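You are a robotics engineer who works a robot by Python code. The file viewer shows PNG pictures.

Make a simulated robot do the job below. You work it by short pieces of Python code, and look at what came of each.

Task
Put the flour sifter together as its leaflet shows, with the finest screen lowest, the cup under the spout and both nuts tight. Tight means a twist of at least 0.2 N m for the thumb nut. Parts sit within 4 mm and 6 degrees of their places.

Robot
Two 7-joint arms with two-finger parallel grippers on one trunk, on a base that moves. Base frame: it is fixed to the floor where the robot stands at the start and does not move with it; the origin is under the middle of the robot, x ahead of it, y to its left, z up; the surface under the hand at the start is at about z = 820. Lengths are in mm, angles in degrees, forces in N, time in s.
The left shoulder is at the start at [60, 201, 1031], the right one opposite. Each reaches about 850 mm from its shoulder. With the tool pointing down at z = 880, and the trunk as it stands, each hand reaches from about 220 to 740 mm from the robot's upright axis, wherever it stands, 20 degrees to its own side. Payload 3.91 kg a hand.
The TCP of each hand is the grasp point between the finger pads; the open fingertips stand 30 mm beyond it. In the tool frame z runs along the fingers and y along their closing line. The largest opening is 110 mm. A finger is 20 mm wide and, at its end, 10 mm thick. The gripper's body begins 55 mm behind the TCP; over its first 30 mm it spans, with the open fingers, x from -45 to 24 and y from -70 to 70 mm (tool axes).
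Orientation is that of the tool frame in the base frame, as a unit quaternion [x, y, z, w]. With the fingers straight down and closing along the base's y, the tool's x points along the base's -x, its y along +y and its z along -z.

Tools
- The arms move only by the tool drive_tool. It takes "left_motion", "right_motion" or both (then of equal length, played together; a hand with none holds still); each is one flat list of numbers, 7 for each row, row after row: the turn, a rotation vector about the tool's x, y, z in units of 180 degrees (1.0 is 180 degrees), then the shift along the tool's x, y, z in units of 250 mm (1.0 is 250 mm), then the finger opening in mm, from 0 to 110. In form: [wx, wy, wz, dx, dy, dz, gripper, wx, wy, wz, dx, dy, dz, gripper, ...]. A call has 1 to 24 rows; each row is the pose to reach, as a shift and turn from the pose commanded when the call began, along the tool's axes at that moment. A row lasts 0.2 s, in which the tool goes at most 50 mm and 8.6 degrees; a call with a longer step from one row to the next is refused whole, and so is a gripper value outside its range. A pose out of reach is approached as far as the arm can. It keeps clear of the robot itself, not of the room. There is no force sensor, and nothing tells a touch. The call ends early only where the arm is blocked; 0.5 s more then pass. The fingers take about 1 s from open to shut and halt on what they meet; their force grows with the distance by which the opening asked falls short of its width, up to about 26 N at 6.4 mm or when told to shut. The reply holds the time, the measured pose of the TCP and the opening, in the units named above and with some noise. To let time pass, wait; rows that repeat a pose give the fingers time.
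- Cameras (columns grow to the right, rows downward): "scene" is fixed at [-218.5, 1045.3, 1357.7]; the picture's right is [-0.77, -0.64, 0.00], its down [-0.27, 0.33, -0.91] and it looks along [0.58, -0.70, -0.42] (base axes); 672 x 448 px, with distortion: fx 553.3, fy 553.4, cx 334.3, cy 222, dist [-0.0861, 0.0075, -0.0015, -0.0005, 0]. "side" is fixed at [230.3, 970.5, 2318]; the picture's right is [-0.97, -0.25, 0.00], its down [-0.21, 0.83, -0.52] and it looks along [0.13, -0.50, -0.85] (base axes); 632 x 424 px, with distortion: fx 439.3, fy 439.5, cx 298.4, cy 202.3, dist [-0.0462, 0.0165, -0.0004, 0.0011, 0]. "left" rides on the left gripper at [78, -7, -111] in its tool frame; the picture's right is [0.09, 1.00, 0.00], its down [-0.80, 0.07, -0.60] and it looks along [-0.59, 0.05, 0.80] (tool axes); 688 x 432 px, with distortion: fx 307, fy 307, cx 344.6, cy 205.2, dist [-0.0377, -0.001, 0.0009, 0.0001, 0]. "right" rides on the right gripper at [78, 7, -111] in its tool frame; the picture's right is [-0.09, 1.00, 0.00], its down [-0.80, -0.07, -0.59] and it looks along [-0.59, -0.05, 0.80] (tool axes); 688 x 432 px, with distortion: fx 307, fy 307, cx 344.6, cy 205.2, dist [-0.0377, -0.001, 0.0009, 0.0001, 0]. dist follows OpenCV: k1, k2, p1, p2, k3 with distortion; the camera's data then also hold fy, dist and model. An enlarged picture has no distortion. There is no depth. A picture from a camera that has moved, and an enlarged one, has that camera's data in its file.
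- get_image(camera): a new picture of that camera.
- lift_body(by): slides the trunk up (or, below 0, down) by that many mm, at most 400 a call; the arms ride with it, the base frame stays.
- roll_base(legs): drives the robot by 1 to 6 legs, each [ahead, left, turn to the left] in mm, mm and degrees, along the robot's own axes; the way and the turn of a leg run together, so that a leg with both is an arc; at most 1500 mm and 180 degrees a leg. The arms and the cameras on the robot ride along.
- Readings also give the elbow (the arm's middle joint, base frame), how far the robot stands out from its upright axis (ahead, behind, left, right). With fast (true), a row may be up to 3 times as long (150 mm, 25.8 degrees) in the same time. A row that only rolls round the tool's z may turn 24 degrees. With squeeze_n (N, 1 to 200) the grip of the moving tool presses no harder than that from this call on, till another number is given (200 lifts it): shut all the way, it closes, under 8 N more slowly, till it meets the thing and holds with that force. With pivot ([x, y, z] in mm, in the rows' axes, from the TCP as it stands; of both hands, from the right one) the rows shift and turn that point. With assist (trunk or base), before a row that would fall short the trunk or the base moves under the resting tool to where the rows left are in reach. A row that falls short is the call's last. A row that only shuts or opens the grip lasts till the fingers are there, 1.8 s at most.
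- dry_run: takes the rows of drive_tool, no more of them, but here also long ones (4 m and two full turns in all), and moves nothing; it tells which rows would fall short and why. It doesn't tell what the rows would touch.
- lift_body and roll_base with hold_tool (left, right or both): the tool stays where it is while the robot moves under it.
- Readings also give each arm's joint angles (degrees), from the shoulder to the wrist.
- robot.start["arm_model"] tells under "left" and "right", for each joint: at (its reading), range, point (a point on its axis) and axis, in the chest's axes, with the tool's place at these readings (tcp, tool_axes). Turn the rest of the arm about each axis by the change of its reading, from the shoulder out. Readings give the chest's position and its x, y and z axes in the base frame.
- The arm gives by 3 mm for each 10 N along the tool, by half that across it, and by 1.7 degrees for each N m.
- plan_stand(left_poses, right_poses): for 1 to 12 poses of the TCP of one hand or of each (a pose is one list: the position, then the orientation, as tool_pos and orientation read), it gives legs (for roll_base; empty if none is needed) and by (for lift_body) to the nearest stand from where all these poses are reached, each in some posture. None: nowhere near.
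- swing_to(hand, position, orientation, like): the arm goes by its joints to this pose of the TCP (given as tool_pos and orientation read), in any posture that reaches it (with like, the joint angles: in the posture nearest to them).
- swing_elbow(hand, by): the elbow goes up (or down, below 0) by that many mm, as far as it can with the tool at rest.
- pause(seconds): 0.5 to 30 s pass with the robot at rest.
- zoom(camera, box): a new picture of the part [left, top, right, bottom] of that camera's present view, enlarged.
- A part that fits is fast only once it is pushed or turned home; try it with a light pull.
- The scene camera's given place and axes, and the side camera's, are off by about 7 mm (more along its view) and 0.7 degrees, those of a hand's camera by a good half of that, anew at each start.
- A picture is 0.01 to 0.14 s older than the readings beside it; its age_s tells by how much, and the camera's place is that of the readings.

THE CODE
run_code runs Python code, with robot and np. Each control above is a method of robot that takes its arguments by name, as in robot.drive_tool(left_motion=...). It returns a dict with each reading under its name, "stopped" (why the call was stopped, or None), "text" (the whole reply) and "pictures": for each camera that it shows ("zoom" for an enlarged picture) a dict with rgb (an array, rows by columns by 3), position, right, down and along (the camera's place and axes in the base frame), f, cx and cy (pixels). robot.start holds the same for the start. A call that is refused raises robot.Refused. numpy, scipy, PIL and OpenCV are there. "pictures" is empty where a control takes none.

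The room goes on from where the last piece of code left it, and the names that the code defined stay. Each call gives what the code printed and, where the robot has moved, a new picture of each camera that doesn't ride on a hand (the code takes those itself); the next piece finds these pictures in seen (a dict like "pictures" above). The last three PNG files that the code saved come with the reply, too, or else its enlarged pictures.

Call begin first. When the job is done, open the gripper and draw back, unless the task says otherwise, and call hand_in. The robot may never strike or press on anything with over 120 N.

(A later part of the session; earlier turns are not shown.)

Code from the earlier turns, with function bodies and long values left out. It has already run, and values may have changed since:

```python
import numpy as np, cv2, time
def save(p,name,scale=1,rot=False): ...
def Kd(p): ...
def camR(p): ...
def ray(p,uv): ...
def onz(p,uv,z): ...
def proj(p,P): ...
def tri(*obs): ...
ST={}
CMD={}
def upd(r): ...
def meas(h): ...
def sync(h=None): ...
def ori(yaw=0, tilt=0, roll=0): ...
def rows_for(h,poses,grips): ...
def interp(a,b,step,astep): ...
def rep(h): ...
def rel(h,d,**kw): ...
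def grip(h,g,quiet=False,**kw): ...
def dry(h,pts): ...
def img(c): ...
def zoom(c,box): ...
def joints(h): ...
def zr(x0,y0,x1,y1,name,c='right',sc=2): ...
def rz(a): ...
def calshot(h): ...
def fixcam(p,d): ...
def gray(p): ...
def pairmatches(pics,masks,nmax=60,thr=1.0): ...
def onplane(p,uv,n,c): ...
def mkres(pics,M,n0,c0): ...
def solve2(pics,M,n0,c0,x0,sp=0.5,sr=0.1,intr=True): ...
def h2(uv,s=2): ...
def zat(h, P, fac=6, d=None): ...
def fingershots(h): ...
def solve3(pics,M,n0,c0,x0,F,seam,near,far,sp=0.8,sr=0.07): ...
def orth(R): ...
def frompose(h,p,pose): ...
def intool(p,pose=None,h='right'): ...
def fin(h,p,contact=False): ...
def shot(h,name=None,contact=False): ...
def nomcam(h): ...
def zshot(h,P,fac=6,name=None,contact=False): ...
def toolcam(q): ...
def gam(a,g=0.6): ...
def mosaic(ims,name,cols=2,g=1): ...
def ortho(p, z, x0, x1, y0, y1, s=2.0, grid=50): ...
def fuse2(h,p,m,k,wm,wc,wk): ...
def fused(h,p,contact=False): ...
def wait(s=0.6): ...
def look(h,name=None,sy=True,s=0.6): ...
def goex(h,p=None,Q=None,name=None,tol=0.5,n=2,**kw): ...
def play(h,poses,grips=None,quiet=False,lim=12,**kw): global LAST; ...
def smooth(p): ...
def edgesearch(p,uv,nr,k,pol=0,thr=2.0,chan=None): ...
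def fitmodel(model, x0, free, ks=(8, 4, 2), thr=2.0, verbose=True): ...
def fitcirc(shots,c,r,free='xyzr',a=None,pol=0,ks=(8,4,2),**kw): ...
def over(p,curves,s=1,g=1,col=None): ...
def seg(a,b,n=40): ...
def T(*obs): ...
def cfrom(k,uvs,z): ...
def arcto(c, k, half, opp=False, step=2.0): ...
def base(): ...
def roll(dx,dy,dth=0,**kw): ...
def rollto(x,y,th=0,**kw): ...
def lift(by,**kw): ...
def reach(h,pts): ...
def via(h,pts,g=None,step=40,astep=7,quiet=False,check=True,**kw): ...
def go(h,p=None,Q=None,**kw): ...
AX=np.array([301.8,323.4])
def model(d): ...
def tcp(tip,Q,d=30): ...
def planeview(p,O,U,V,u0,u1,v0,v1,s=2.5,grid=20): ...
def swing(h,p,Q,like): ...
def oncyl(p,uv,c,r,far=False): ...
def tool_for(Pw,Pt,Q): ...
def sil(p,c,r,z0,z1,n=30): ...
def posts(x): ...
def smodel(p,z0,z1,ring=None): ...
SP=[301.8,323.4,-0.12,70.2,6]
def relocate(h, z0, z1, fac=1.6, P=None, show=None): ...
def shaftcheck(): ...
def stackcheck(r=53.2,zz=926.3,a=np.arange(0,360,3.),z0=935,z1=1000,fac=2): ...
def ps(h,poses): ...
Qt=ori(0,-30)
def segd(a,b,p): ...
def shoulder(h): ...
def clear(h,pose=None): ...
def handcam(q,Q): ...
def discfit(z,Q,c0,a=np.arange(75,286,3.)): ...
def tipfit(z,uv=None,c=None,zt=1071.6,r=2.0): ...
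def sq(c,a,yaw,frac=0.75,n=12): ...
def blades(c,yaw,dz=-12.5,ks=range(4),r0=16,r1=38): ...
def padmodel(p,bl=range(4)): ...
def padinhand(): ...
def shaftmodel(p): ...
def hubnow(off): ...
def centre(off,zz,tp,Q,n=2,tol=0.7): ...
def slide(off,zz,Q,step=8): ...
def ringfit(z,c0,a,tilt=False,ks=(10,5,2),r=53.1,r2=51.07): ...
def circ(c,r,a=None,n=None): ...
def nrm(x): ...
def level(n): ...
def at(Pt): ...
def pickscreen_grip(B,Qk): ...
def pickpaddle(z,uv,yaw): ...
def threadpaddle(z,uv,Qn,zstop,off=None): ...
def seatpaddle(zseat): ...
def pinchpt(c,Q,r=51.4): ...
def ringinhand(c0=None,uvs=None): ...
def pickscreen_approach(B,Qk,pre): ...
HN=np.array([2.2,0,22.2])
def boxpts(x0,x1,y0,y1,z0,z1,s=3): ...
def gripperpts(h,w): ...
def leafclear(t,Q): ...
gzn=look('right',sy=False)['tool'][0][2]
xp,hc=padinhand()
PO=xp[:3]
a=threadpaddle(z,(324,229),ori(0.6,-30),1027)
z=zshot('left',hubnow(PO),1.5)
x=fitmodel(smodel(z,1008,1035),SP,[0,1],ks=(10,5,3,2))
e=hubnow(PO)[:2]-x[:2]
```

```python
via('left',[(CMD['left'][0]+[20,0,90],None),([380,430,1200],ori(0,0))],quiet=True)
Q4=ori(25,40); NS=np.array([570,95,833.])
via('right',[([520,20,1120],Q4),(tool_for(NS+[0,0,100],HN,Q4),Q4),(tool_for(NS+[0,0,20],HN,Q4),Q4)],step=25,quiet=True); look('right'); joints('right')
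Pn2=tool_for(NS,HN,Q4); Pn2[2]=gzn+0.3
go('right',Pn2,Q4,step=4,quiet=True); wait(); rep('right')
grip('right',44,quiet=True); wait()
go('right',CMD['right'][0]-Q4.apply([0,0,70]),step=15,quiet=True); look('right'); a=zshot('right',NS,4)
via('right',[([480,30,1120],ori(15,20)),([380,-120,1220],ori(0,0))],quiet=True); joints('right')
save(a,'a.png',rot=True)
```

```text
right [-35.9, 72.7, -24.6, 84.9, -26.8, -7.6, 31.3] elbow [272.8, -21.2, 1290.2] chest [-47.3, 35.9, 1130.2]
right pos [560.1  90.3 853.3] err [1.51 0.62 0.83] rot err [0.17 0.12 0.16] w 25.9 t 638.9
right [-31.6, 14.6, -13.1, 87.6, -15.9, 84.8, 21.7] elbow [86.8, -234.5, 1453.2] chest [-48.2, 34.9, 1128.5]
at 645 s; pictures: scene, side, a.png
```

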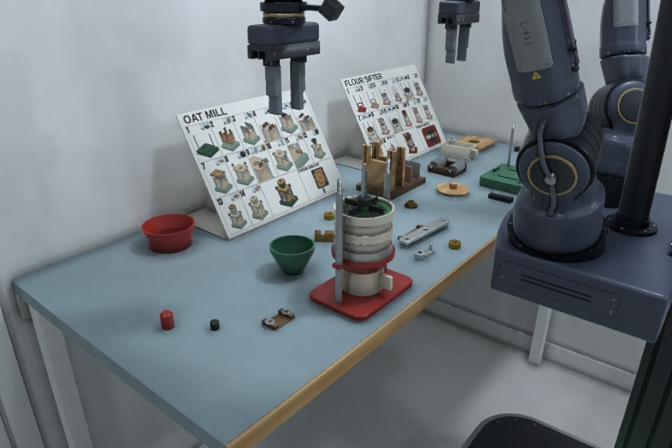

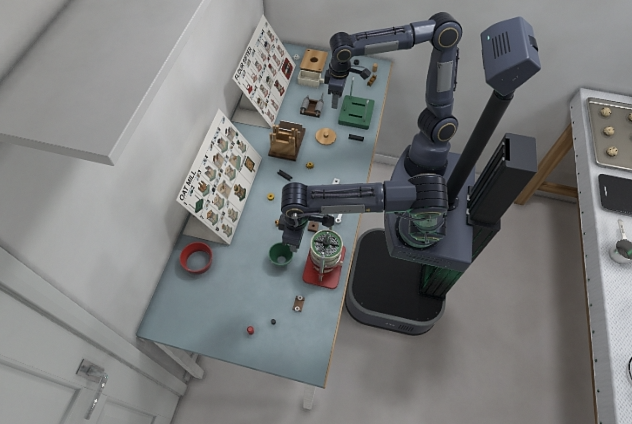

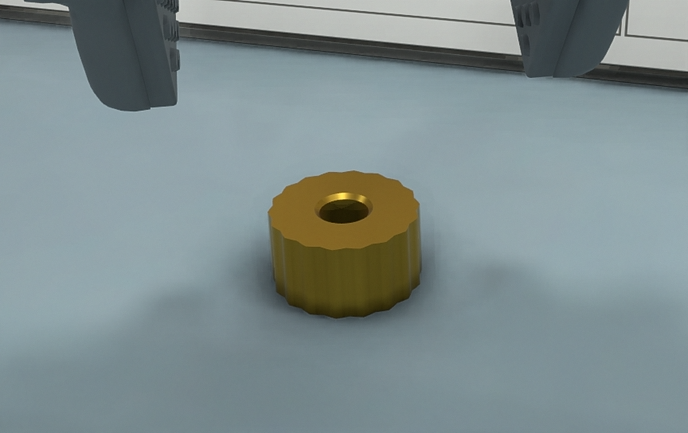

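```python
rollto(20,245)
HC=np.array([756,431,868.])
go('left',[640,470,1060],ori(0,8),g=70,quiet=True); look('left'); z1=zshot('left',HC-[0,0,15],2,'h1z')
go('left',[690,470,1010],ori(-90,0,17),quiet=True); look('left'); z2=zshot('left',HC-[0,0,15],1.6,'h2z'); clear('left'); joints('left')
zs=zshot('scene',HC-[0,0,20],6,'h1s')
x=fitcirc([z1,z2],HC,58.5,'xyzr',ks=(14,8,4,2),pol=(-1,.5,.5))
mosaic([over(k,[circ(x[:3],x[3])],1,0.8) for k in(z1,z2,zs)],'a.png')
```

```text
base [21.1, 243.0, 0.8] trunk [-574.0, 16.0] out [478.0, 287.0, 449.0, 340.0]
left arm clearance to posts 139 elbow [ 344.4  543.5 1312.7]
left [5.9, 52.7, 13.3, 62.0, -37.6, 53.9, -73.6] elbow [344.4, 543.5, 1312.7] chest [21.4, 241.9, 1129.4]
fit [751.81 430.81 869.16  57.95] inl 212 / 240 med 0.30
at 655 s; pictures: scene, side, a.png
```

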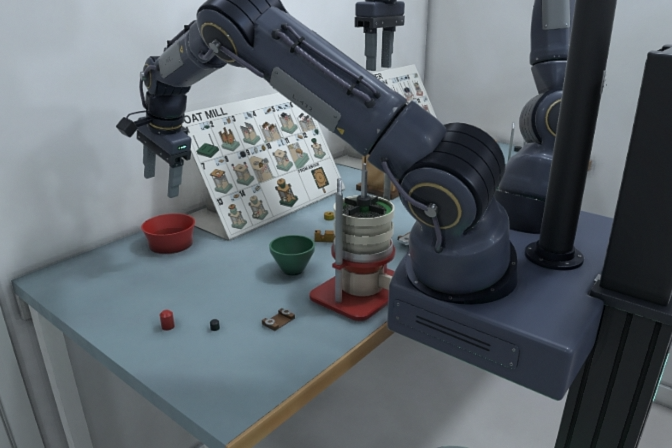

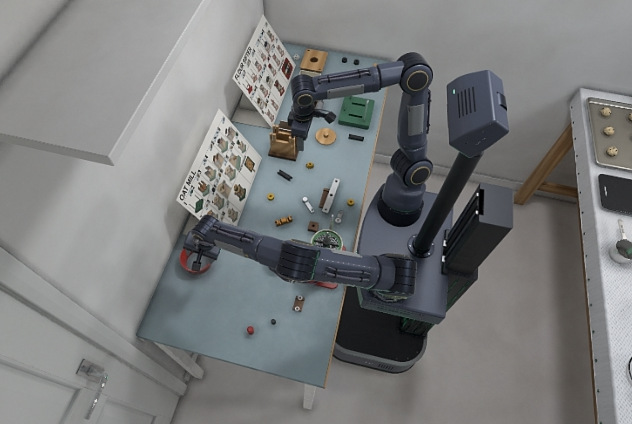

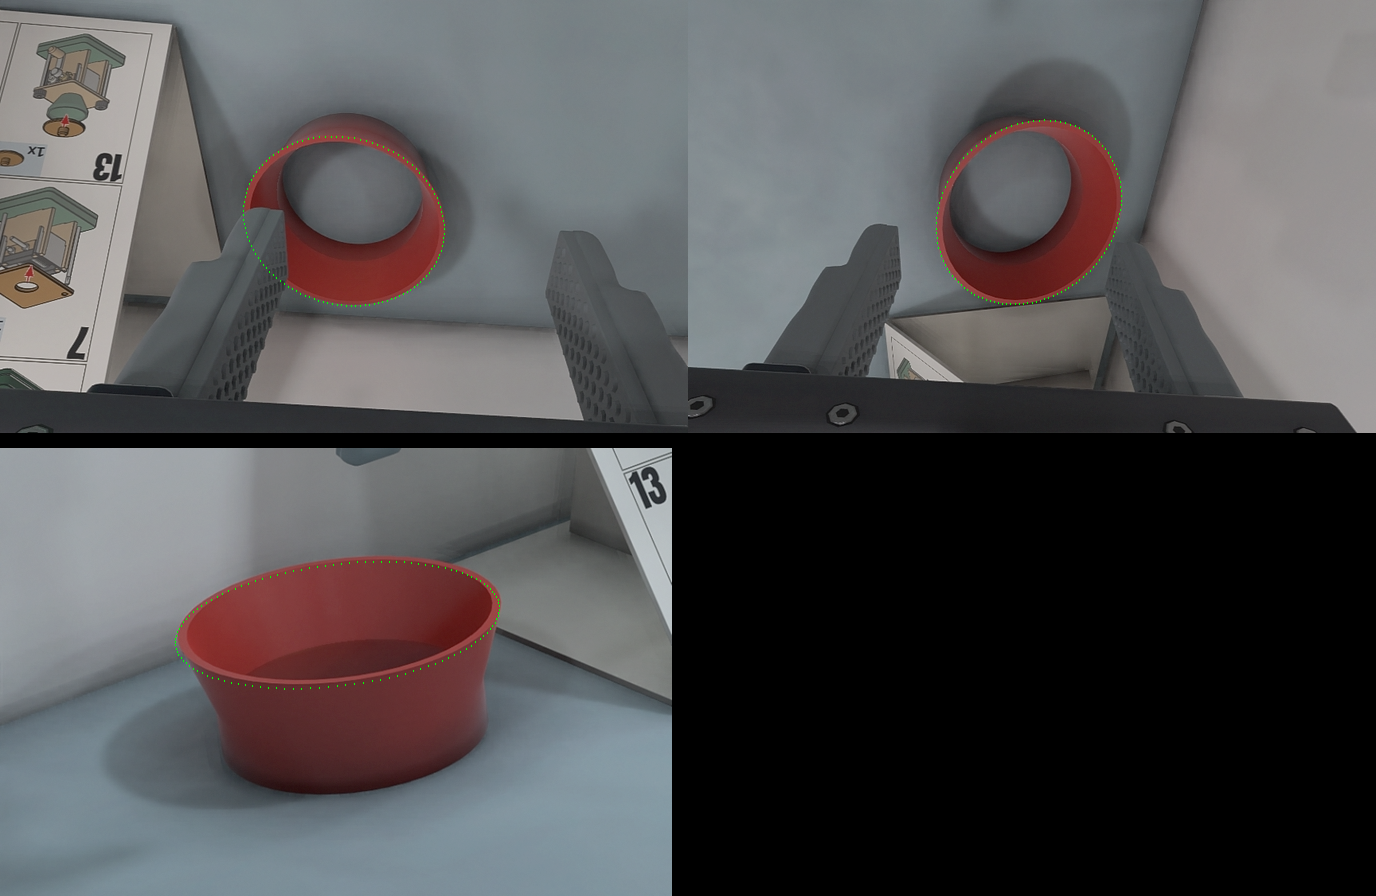

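```python
HC=x[:3]
cr=oncyl(zs,(345,192),HC,45,far=True); tpz=oncyl(zs,(340,110),HC,58,far=True); print(cr,tpz)
ri=fitcirc([z1,z2],HC,54.6,'r',ks=(4,2),pol=1); rb=fitcirc([z1,z2],HC-[0,0,49.5],45,'zr',a=[arcto(HC,k,80,True) for k in(z1,z2)],ks=(6,3,2))
ang=np.degrees(np.arctan2(ri[3]-45,tpz[2]-cr[2])); print('wall angle',ang)
Qh=ori(-90,0,ang); 
def hopperpinch(c,Q,depth=17):
    # point on the wall's mid line, depth below the rim, where the fingertips end
    u=Q.apply([0,1,0]); u=np.r_[u[:2]/np.linalg.norm(u[:2]),0]
    return tcp(np.array(c[:3])-u*(56.3)+Q.apply([0,0,depth]),Q)
print(Qh.apply([0,1,0]),Qh.apply([0,0,1]))
Ph=hopperpinch(HC,Qh)
go('left',Ph-Qh.apply([0,0,35]),Qh,g=20,step=20,quiet=True); look('left'); z=zshot('left',HC-[15,0,0],1.6)
x2=fitcirc([z],HC,58,'xyz',a=np.r_[-30:150:2.5],ks=(10,5,2),pol=(-1,.5,.5)); print(hopperpinch(x2,Qh)-CMD['left'][0]); clear('left',(Ph,Qh))
save(over(z,[circ(x2[:3],58)],1,0.8),'a.png')
```

```text
[789.09 405.61 842.14] [798.81 396.83 871.13]
fit [751.81 430.81 869.16  54.66] inl 180 / 240 med 0.31
fit [751.81 430.81 819.44  45.08] inl 158 / 162 med 0.29
wall angle 18.431273018019567
[0.95 0.   0.32] [ 0.32  0.   -0.95]
fit [751.75 430.64 869.33  58.  ] inl 72 / 72 med 0.08
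[ 12.05  -0.14 -33.06]
left arm clearance to posts 106 elbow [ 382.49  512.81 1256.55]
at 657 s; pictures: scene, side, a.png
```

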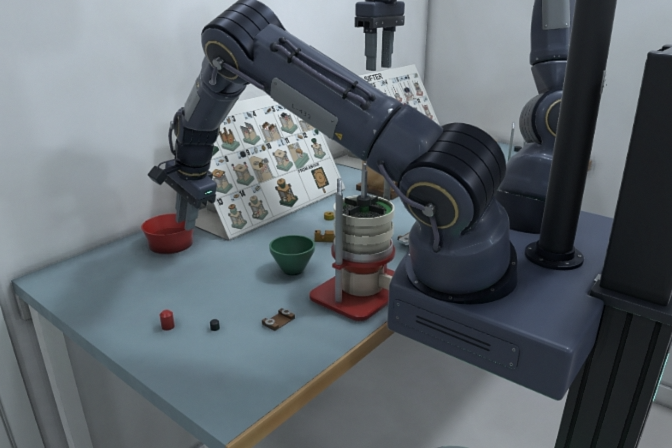

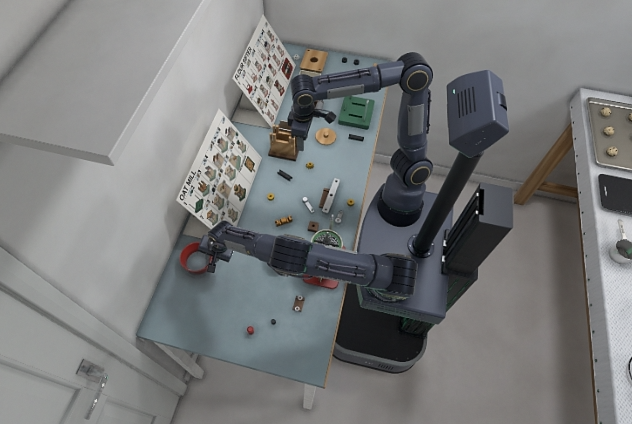

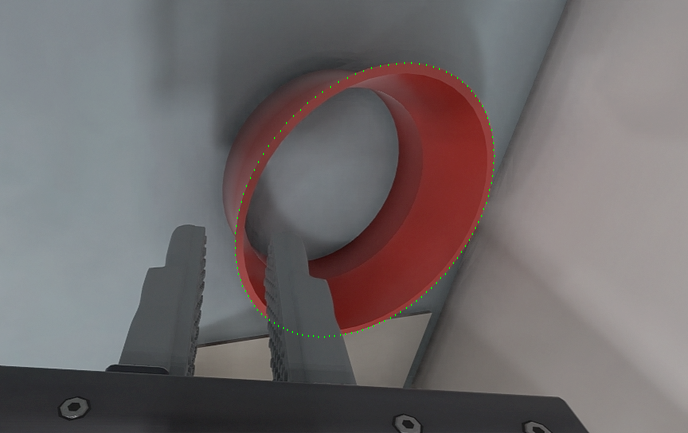

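```python
Ph=hopperpinch(x2,Qh)
go('left',Ph,Qh,step=6,quiet=True); wait(); grip('left',0); wait()
rel('left',[0,0,25],step=5,quiet=True); look('left')
def hopinhand(x0):
    t,Q=CMD['left']; z=zshot('left',t+(Q*Qh.inv()).apply(x0[:3]-[15,0,0]),1.6); hc=handcam(z,Qh)
    def m(x):
        n=nrm(x);return [(hc,circ(x[:3],58,np.r_[-35:140:2.5],n),(-1,.5,.5)),(hc,circ(x[:3]-49.8*n,45.05,np.r_[-75:25:2.5],n),0)]
    x=fitmodel(lambda x:m(x)[:1],x0,[0,1,2],ks=(16,8,4),verbose=False); x=fitmodel(m,x,range(5),ks=(6,3,2))
    return x,over(hc,[k[1] for k in m(x)],1,0.8)
xh,a=hopinhand(np.r_[x2[:3]-Ph,0.1,0.1]); print(x2[:3]-Ph)
mosaic([a,zshot('scene',HC,4)],'a.png')
```

```text
left pos [691.9 430.5 882.7] err [ 0.56 -0.14  1.04] rot err [ 0.    0.04 -0.  ] w 2.4 t 660.1
fit [ 60.48  -1.28 -13.21  -0.06  -0.16] inl 110 / 110 med 0.08
[ 60.41   0.   -12.33]
at 663 s; pictures: scene, side, a.png
```

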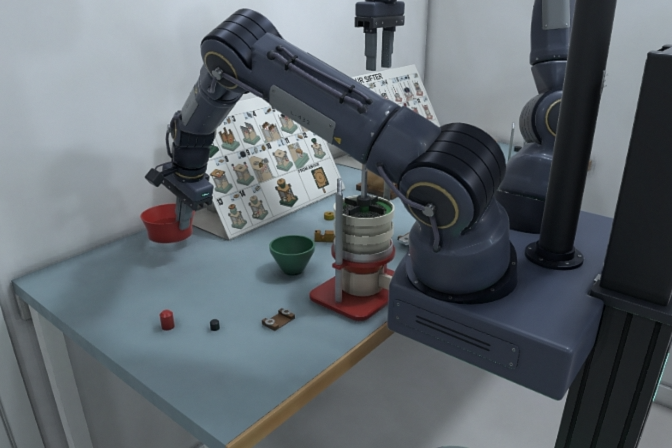

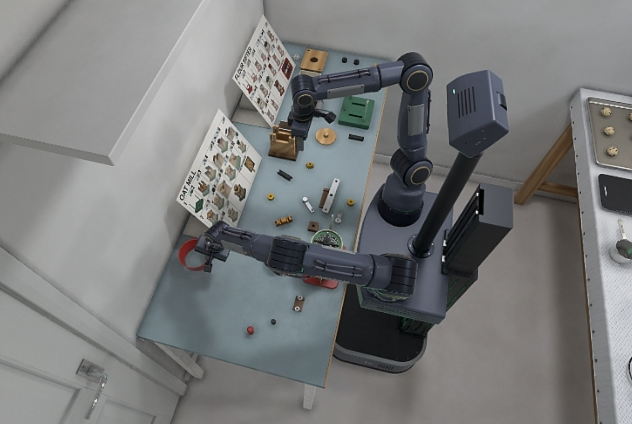

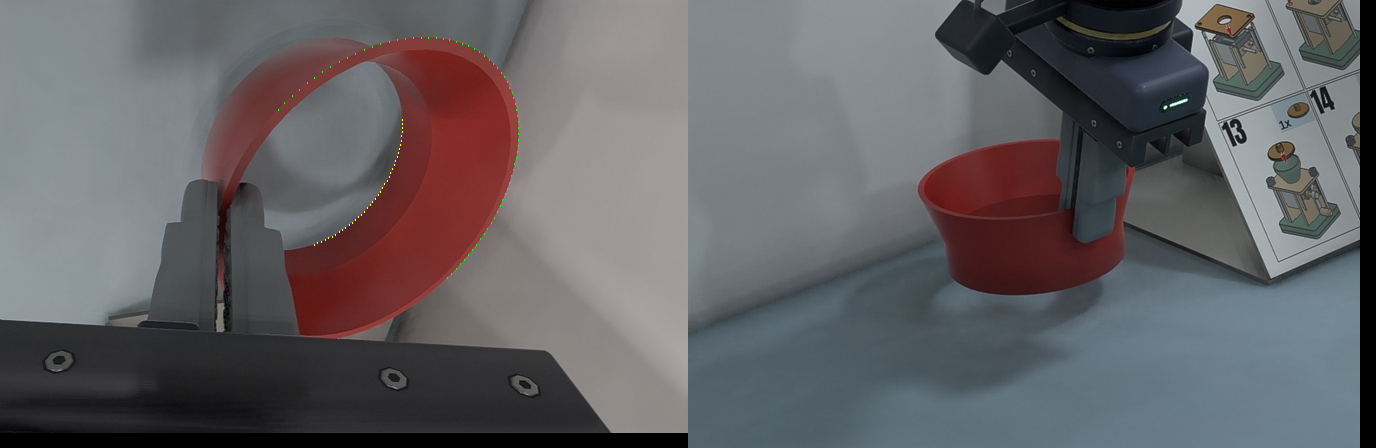

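```python
go('right',[400,-40,1230],ori(0,0),quiet=True)
n=nrm(xh); HBt=Qh.inv().apply(xh[:3]-49.8*n); Qh2=rz(180)*level(n)*Qh
FA=np.array([301.7,324.5])
def hp(c,a): Q=rz(a)*Qh; return (tool_for(c,HBt,Q),Q)
via('left',[hp([735,445,930],0),hp([620,490,1010],40),hp([500,480,1080],100),hp([410,410,1100],150),(tool_for([*FA,1100],HBt,Qh2),Qh2)],step=25,quiet=True)
look('left'); print(at(HBt)); joints('left')
xh2,a=hopinhand(xh); assert np.linalg.norm(xh2[:3]-xh[:3])<2
go('left',tool_for([*FA,1022],HBt,Qh2),Qh2,step=10,quiet=True); look('left'); print(at(HBt))
z=zshot('left',[*FA,1000],1.8)
mosaic([over(z,[circ([*FA,993.8],53.1),circ([*FA,987],39.9)]),zshot('scene',[302,323,1030],5)],'a.png',g=0.8)
```

```text
left hand would fall short: row 5 (row 5: joint 6, 7 at its end (1 is at the shoulder); short by 3.0 mm and 13.0 degrees; another posture of the arm reaches the last pose; with assist the robot looks for a place from which the rows are in reach)
Traceback (most recent call last):
  File "code117", line 6, in <module>
    via('left',[hp([735,445,930],0),hp([620,490,1010],40),hp([500,480,1080],100),hp([410,410,1100],150),(tool_for([*FA,1100],HBt,Qh2),Qh2)],step=25,quiet=True)
    ~~~^^^^^^^^^^^^^^^^^^^^^^^^^^^^^^^^^^^^^^^^^^^^^^^^^^^^^^^^^^^^^^^^^^^^^^^^^^^^^^^^^^^^^^^^^^^^^^^^^^^^^^^^^^^^^^^^^^^^^^^^^^^^^^^^^^^^^^^^^^^^^^^^^^^^^^^^
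RuntimeError: not in reach (nothing moved)
at 664 s; pictures: scene, side
```

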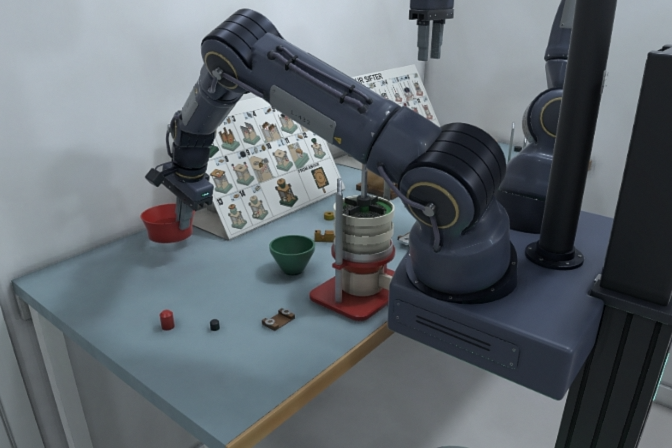

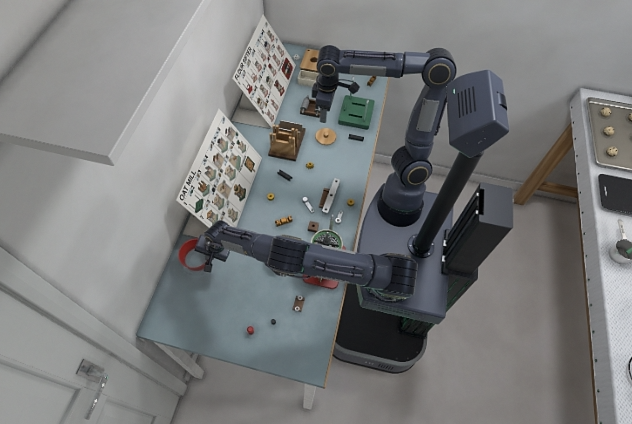

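```python
joints('left')
for fin_ in(180,150,135):
    Qe=rz(fin_)*level(n)*Qh
    print(fin_,reach('left',[hp([735,445,1000],0),hp([660,490,1080],30),hp([560,500,1100],90),hp([470,470,1100],fin_),(tool_for([*FA,1100],HBt,Qe),Qe),(tool_for([*FA,987],HBt,Qe),Qe)]))
```

```text
left [3.2, 62.8, 8.1, 64.6, -42.0, 40.6, -64.9] elbow [375.3, 514.7, 1267.3] chest [21.3, 241.4, 1129.4]
180 (False, 'left hand would fall short: row 5, 6, 7 (row 5: joint 6, 7 at its end (1 is at the shoulder); short by 4.0 mm and 59.0 degrees; another posture of the arm reaches the last pose; with assist the robot looks for a place from which the rows are in reach)')
150 (True, 'every row is in reach')
135 (True, 'every row is in reach')
at 664 s; pictures: scene, side
```

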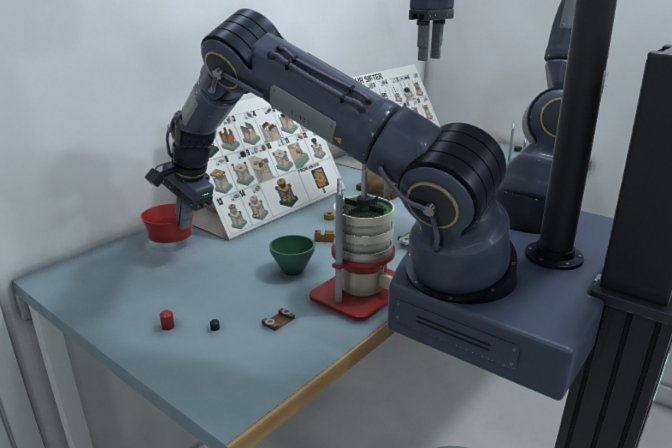

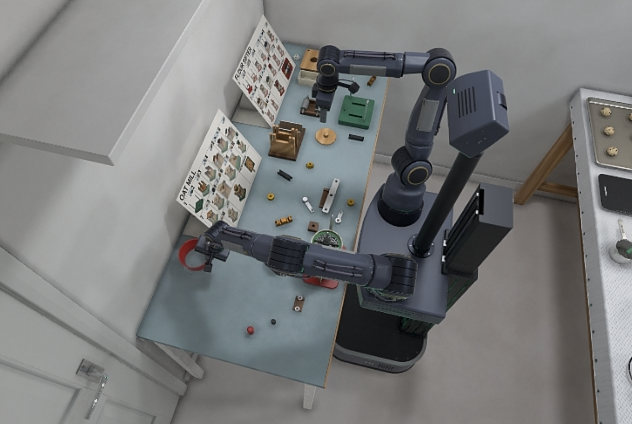

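```python
Qh2=rz(150)*level(n)*Qh
via('left',[hp([735,445,1000],0),hp([660,490,1080],30),hp([560,500,1100],90),hp([470,470,1100],150),(tool_for([*FA,1100],HBt,Qh2),Qh2)],step=25,quiet=True)
look('left'); print(at(HBt)); joints('left')
xh2,a=hopinhand(xh); assert np.linalg.norm(xh2[:3]-xh[:3])<2
go('left',tool_for([*FA,1022],HBt,Qh2),Qh2,step=10,quiet=True); look('left'); print(at(HBt))
z=zshot('left',[*FA,1000],1.8)
mosaic([over(z,[circ([*FA,993.8],53.1),circ([*FA,987],39.9)]),zshot('scene',[302,323,1030],5)],'a.png',g=0.8)
```

```text
[ 300.43  327.48 1098.67]
left [-43.3, 24.8, -7.8, 95.2, -10.5, 90.7, 100.0] elbow [181.2, 459.0, 1452.7] chest [21.7, 240.2, 1129.5]
fit [ 60.75  -1.28 -13.44   0.07  -0.11] inl 110 / 110 med 0.10
[ 301.09  322.49 1021.89]
at 677 s; pictures: scene, side, a.png
```

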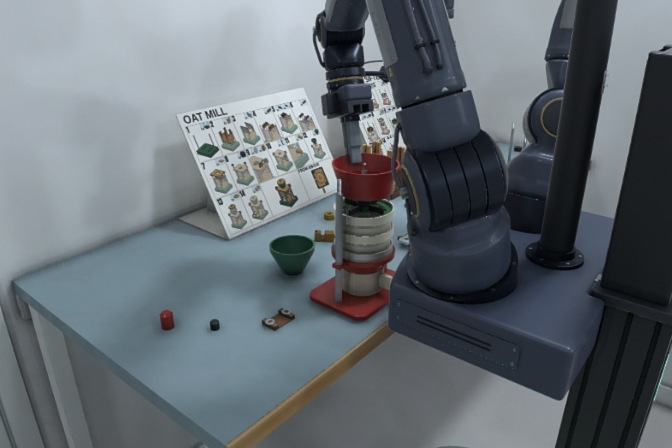

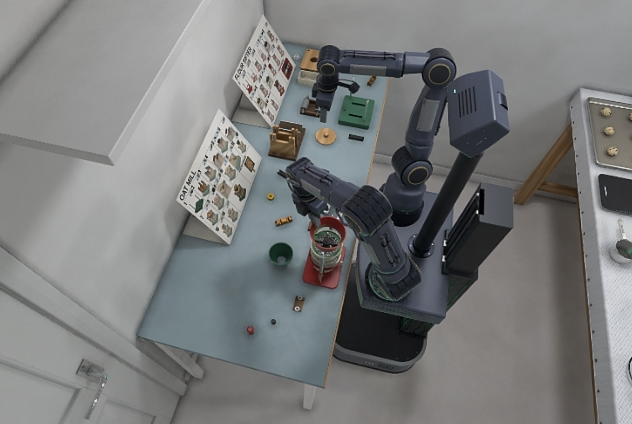

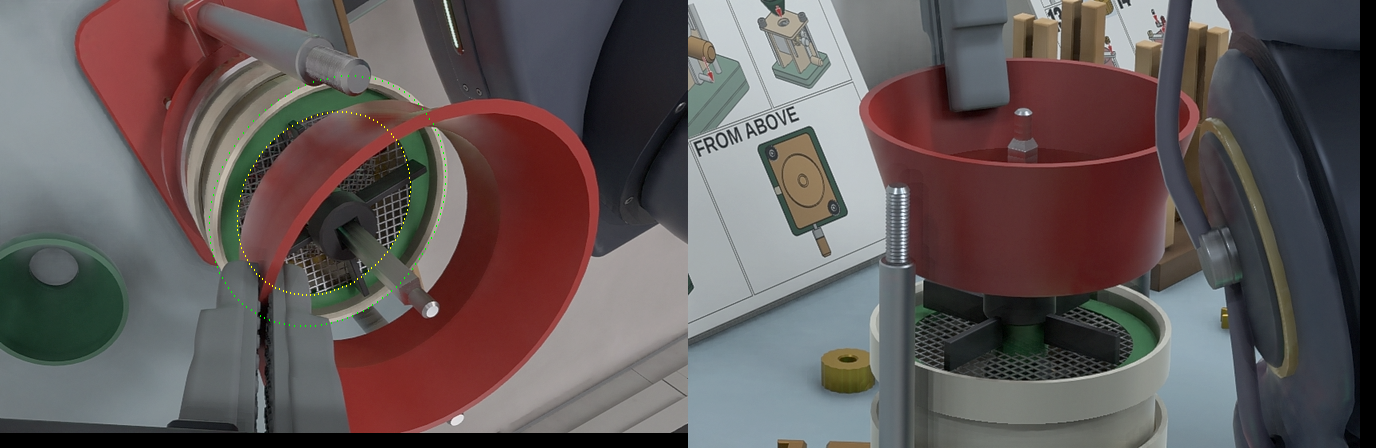

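```python
HBt=Qh.inv().apply(xh2[:3]-49.8*nrm(xh2))
f=fitcirc([z],[*FA,993.8],53.1,'xy',a=np.r_[-100:190:2.],ks=(6,3,2),pol=-1)
g=fitcirc([z],[*FA,987],39.9,'xy',a=np.r_[-100:190:2.],ks=(6,3,2),pol=(-.5,1,-.5))
go('left',tool_for([f[0],f[1],998],HBt,Qh2),Qh2,step=6,quiet=True); look('left')
z2=zshot('left',[*FA,1000],1.8); f2=fitcirc([z2],f[:3],53.1,'xy',a=np.r_[-110:-5:2.],ks=(6,3,2),pol=-1); g2=fitcirc([z2],g[:3],39.9,'xy',a=np.r_[70:190:2.],ks=(6,3,2),pol=(-.5,1,-.5))
d=f2[:3]-at(HBt); print('ring - hopper',d,'by screen',g2[:3]+f[:3]-g[:3]-at(HBt))
mosaic([over(z2,[circ(f2[:3],53.1),circ(g2[:3],39.9)]),zshot('scene',[302,323,1010],6)],'a.png',g=0.8)
```

```text
fit [300.76 324.91 993.8   53.1 ] inl 83 / 145 med 0.19
fit [301.02 324.4  987.    39.9 ] inl 92 / 145 med 0.22
fit [301.49 325.12 993.8   53.1 ] inl 12 / 53 med 0.09
fit [301.27 324.64 987.    39.9 ] inl 36 / 60 med 0.24
ring - hopper [ 0.48 -0.45 -5.62] by screen [-0.   -0.42 -5.62]
at 679 s; pictures: scene, side, a.png
```

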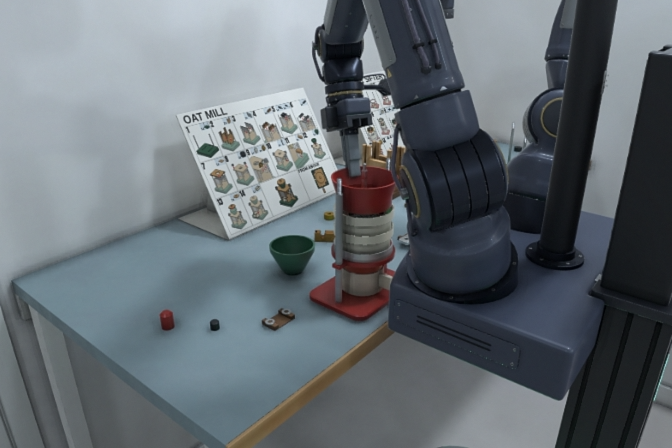

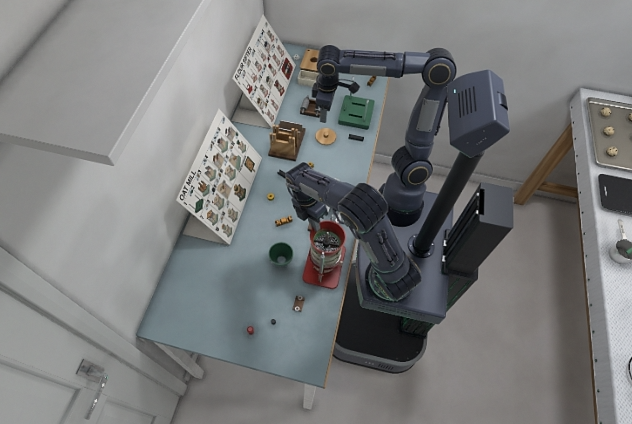

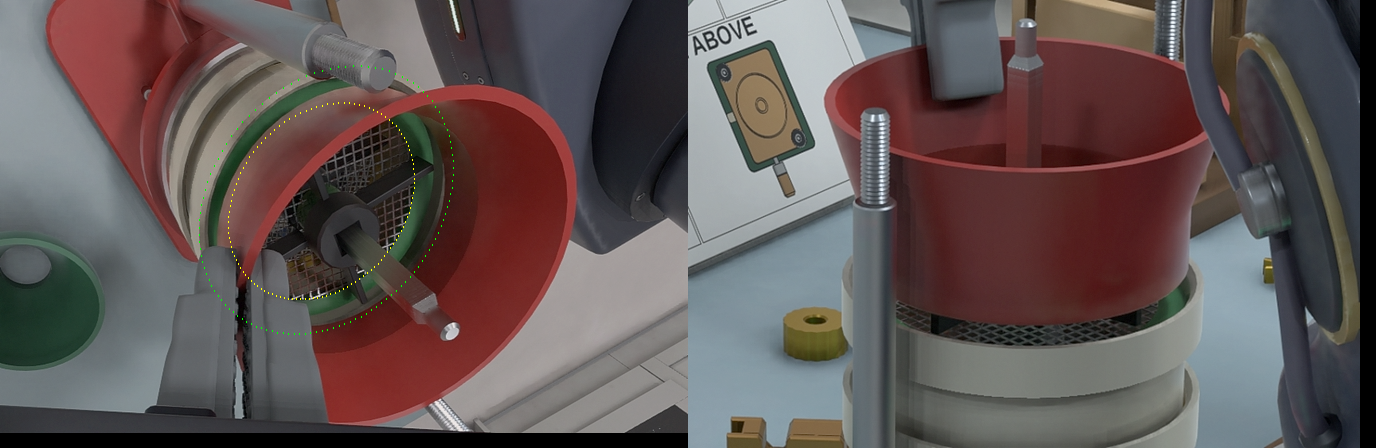

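```python
rel('left',[0.2,-0.3,-11.3],step=2,quiet=True); wait(); rep('left')
s1=zshot('scene',[302,323,1010],6)
grip('left',14,quiet=True); wait()
go('left',CMD['left'][0]-Qh2.apply([0,0,45]),step=8,quiet=True); rel('left',[10,0,60],quiet=True)
go('left',[330,324,1135],Qt,g=60,quiet=True)
look('left'); z=zshot('left',[302,323,1037],1.7,'hop')
def studmodel(p,zs=1063.8):
    return lambda x:[(p,circ([*c,zs],2.9),0) for c in posts(x)]
r1=fitcirc([z],[*FA,1037.3],58,'xyz',a=np.r_[70:290:2.],ks=(8,4,2),pol=(-1,.5,.5))
zs=zshot('scene',[302,323,1010],6)
mosaic([s1,over(zs,[circ([*FA,1037.3],58)]),over(z,[circ(r1[:3],58)]+[m[1] for m in studmodel(z)(SP)])],'a.png',g=0.8)
```

```text
left pos [ 353.9  293.9 1049.8] err [ 0.89  0.18 -1.6 ] rot err [0.03 0.05 0.06] w 2.4 t 680.9
fit [ 301.7   326.06 1036.47   58.  ] inl 89 / 110 med 0.10
at 688 s; pictures: scene, side, a.png
```

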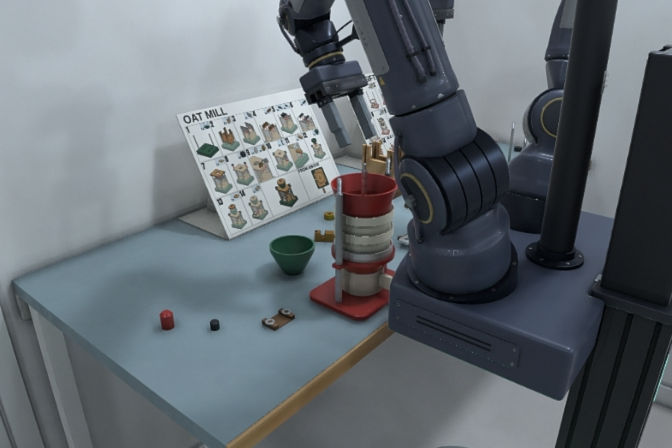

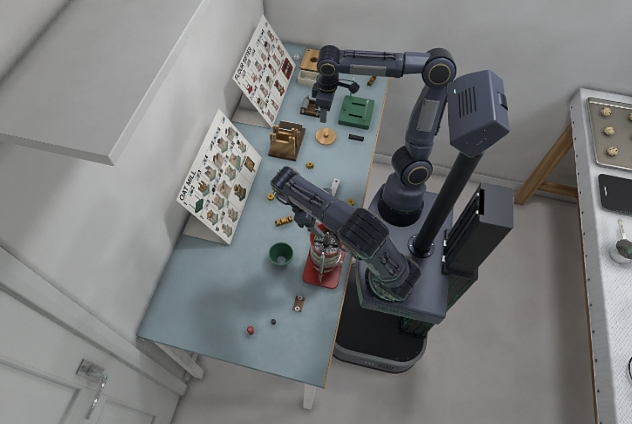

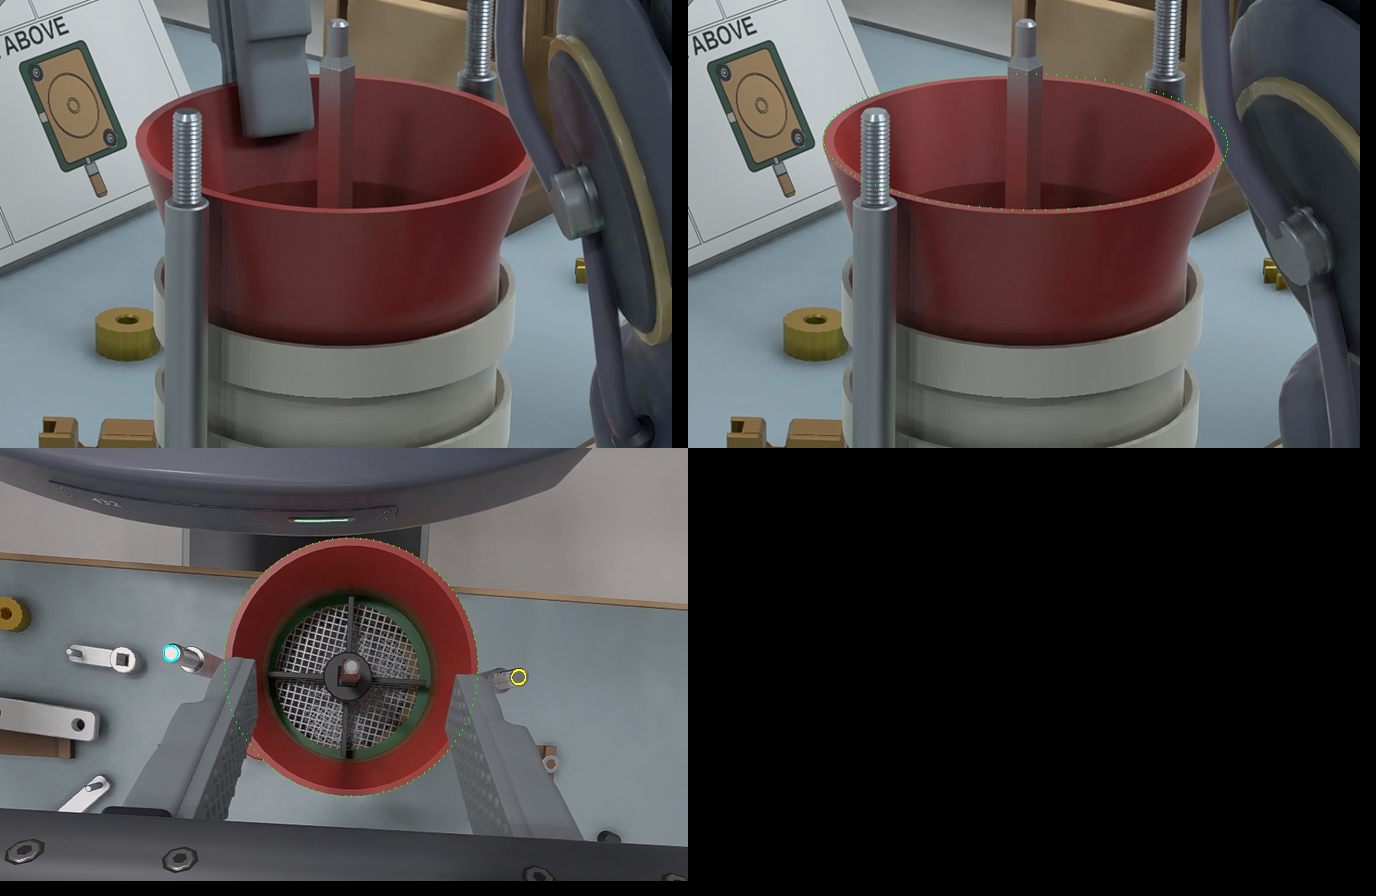

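```python
def topcheck(name=None):
    z=zshot('left',[302,323,1050],2.4,name)
    x=fitmodel(studmodel(z),SP,[0,1,2,3],ks=(6,3,2))
    r1=fitcirc([z],[x[0],x[1]+1.5,1037],58,'xyz',a=np.r_[70:290:2.],ks=(8,4,2),pol=(-1,.5,.5))
    g=fitcirc([z],[x[0],x[1]+1.5,987],39.9,'xyz',ks=(6,3,2),pol=(-.5,1,-.5))
    tp=fitcirc([z],[x[0]-.5,x[1]+1,1071.6],2,'xy',ks=(8,4,2))
    print('hopper',r1[:2]-x[:2],'green',g[:2]-x[:2],'shaft tip',tp[:2]-x[:2])
    return over(z,[circ(r1[:3],58),circ(g[:3],39.9),circ(tp[:3],2)]+[m[1] for m in studmodel(z)(x)],2,0.8)
save(topcheck(),'a.png')
```

```text
fit [301.41 323.69   0.21  69.75   6.  ] inl 156 / 240 med 0.44
fit [ 301.8   326.12 1036.56   58.  ] inl 89 / 110 med 0.09
fit [302.18 324.96 987.53  39.9 ] inl 104 / 120 med 0.22
fit [ 302.82  324.89 1071.6     2.  ] inl 120 / 120 med 0.09
hopper [0.39 2.43] green [0.77 1.27] shaft tip [1.41 1.2 ]
at 688 s; pictures: a.png
```

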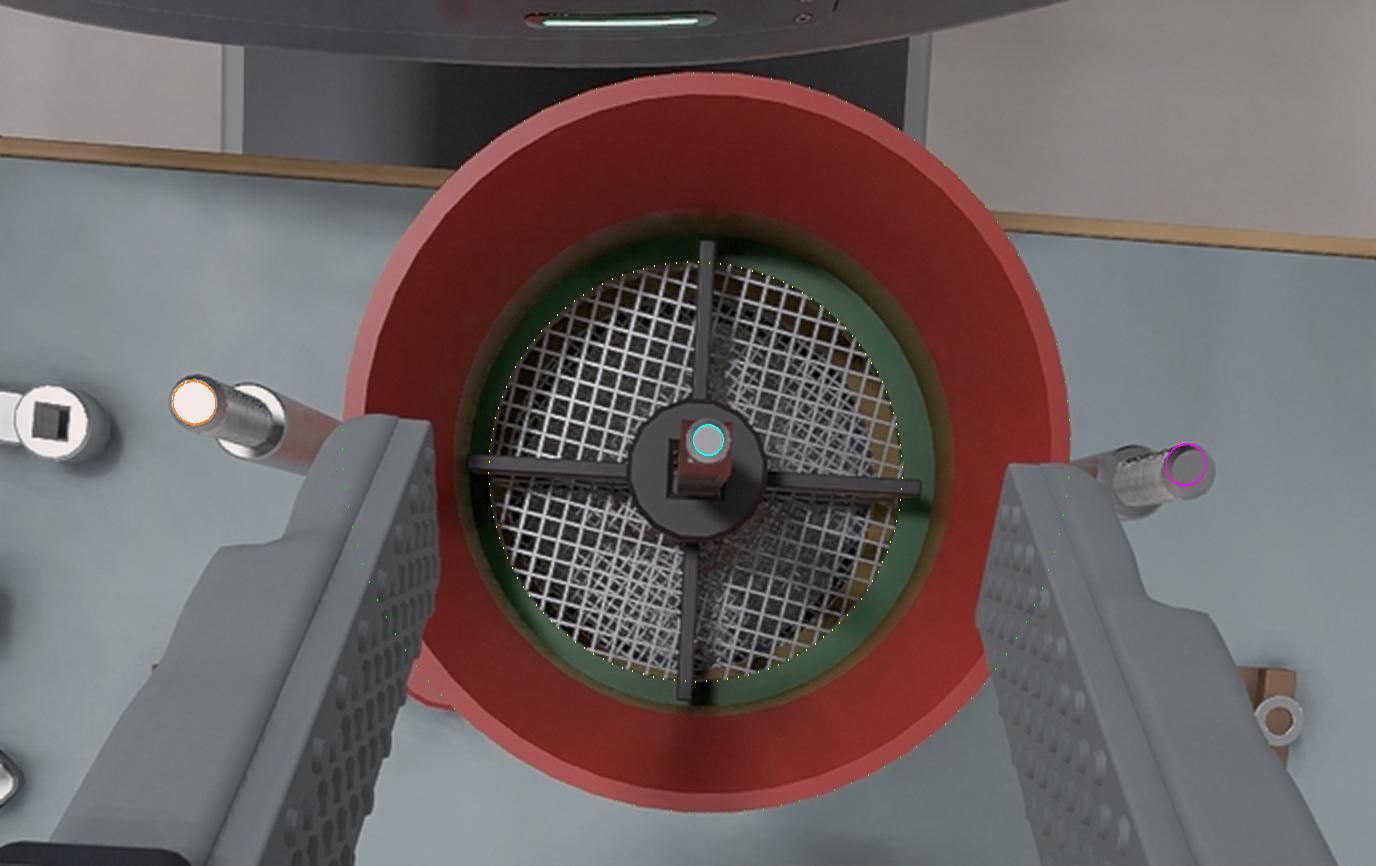

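```python
via('left',[([380,400,1190],ori(0,0))],quiet=True)
go('right',[380,-130,1230],ori(0,0),quiet=True)
rollto(-50,70)
BC=np.array([341,33,838.]); Qb=ori(85,0)
via('left',[([380,150,1170],ori(40,0)),([341,50,1050],Qb),([341,50,950],Qb)],g=60,quiet=True); look('left'); clear('left'); joints('left')
z=zshot('left',BC,1.6,'bar1'); zs=zshot('scene',BC,6,'bars')
mosaic([z,zs],'a.png',g=0.9)
```

```text
base [-54.8, 67.7, 0.6] trunk [-574.0, 16.0] out [415.0, 287.0, 374.0, 430.0]
left arm clearance to posts 172 elbow [ 198.7  189.2 1394.3]
left [-41.6, 49.0, -11.0, 103.9, -12.9, 39.5, 128.5] elbow [198.7, 189.2, 1394.3] chest [-49.3, 66.3, 1129.4]
at 698 s; pictures: scene, side, a.png
```

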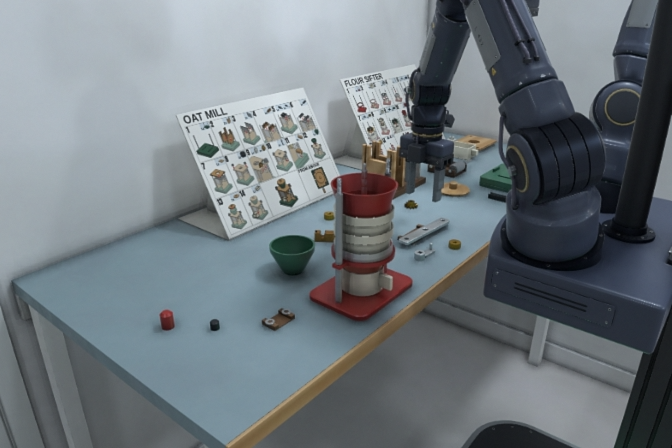

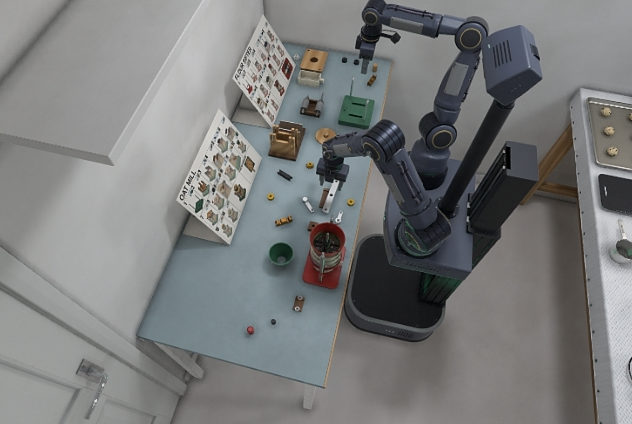

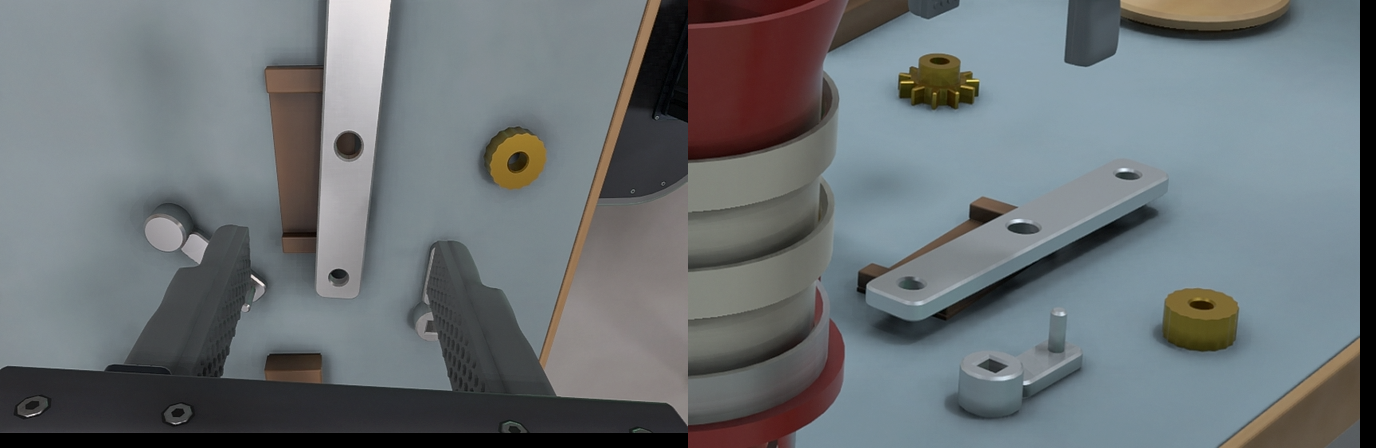

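```python
look('left'); print(CMD['left'][0], CMD['left'][1].as_quat()); joints('left'); base()
p=shot('left','bar2'); save(p,'a.png',2)
z=zshot('left',[341,33,838],2.0,'bar2z'); save(z,'b.png',2)
s=zshot('scene',[341,33,838],5,'bars2'); save(s,'c.png',2)
```

```text
[341.65  48.23 949.39] [-0.67  0.74 -0.   -0.  ]
left [-41.6, 49.1, -11.0, 103.9, -12.9, 39.5, 128.5] elbow [198.7, 189.2, 1394.3] chest [-49.3, 66.3, 1129.4]
base [-54.8, 67.7, 0.6] trunk [-574.0, 16.0] out [453.0, 287.0, 298.0, 431.0]
at 699 s; pictures: scene, side, a.png, b.png, c.png
```

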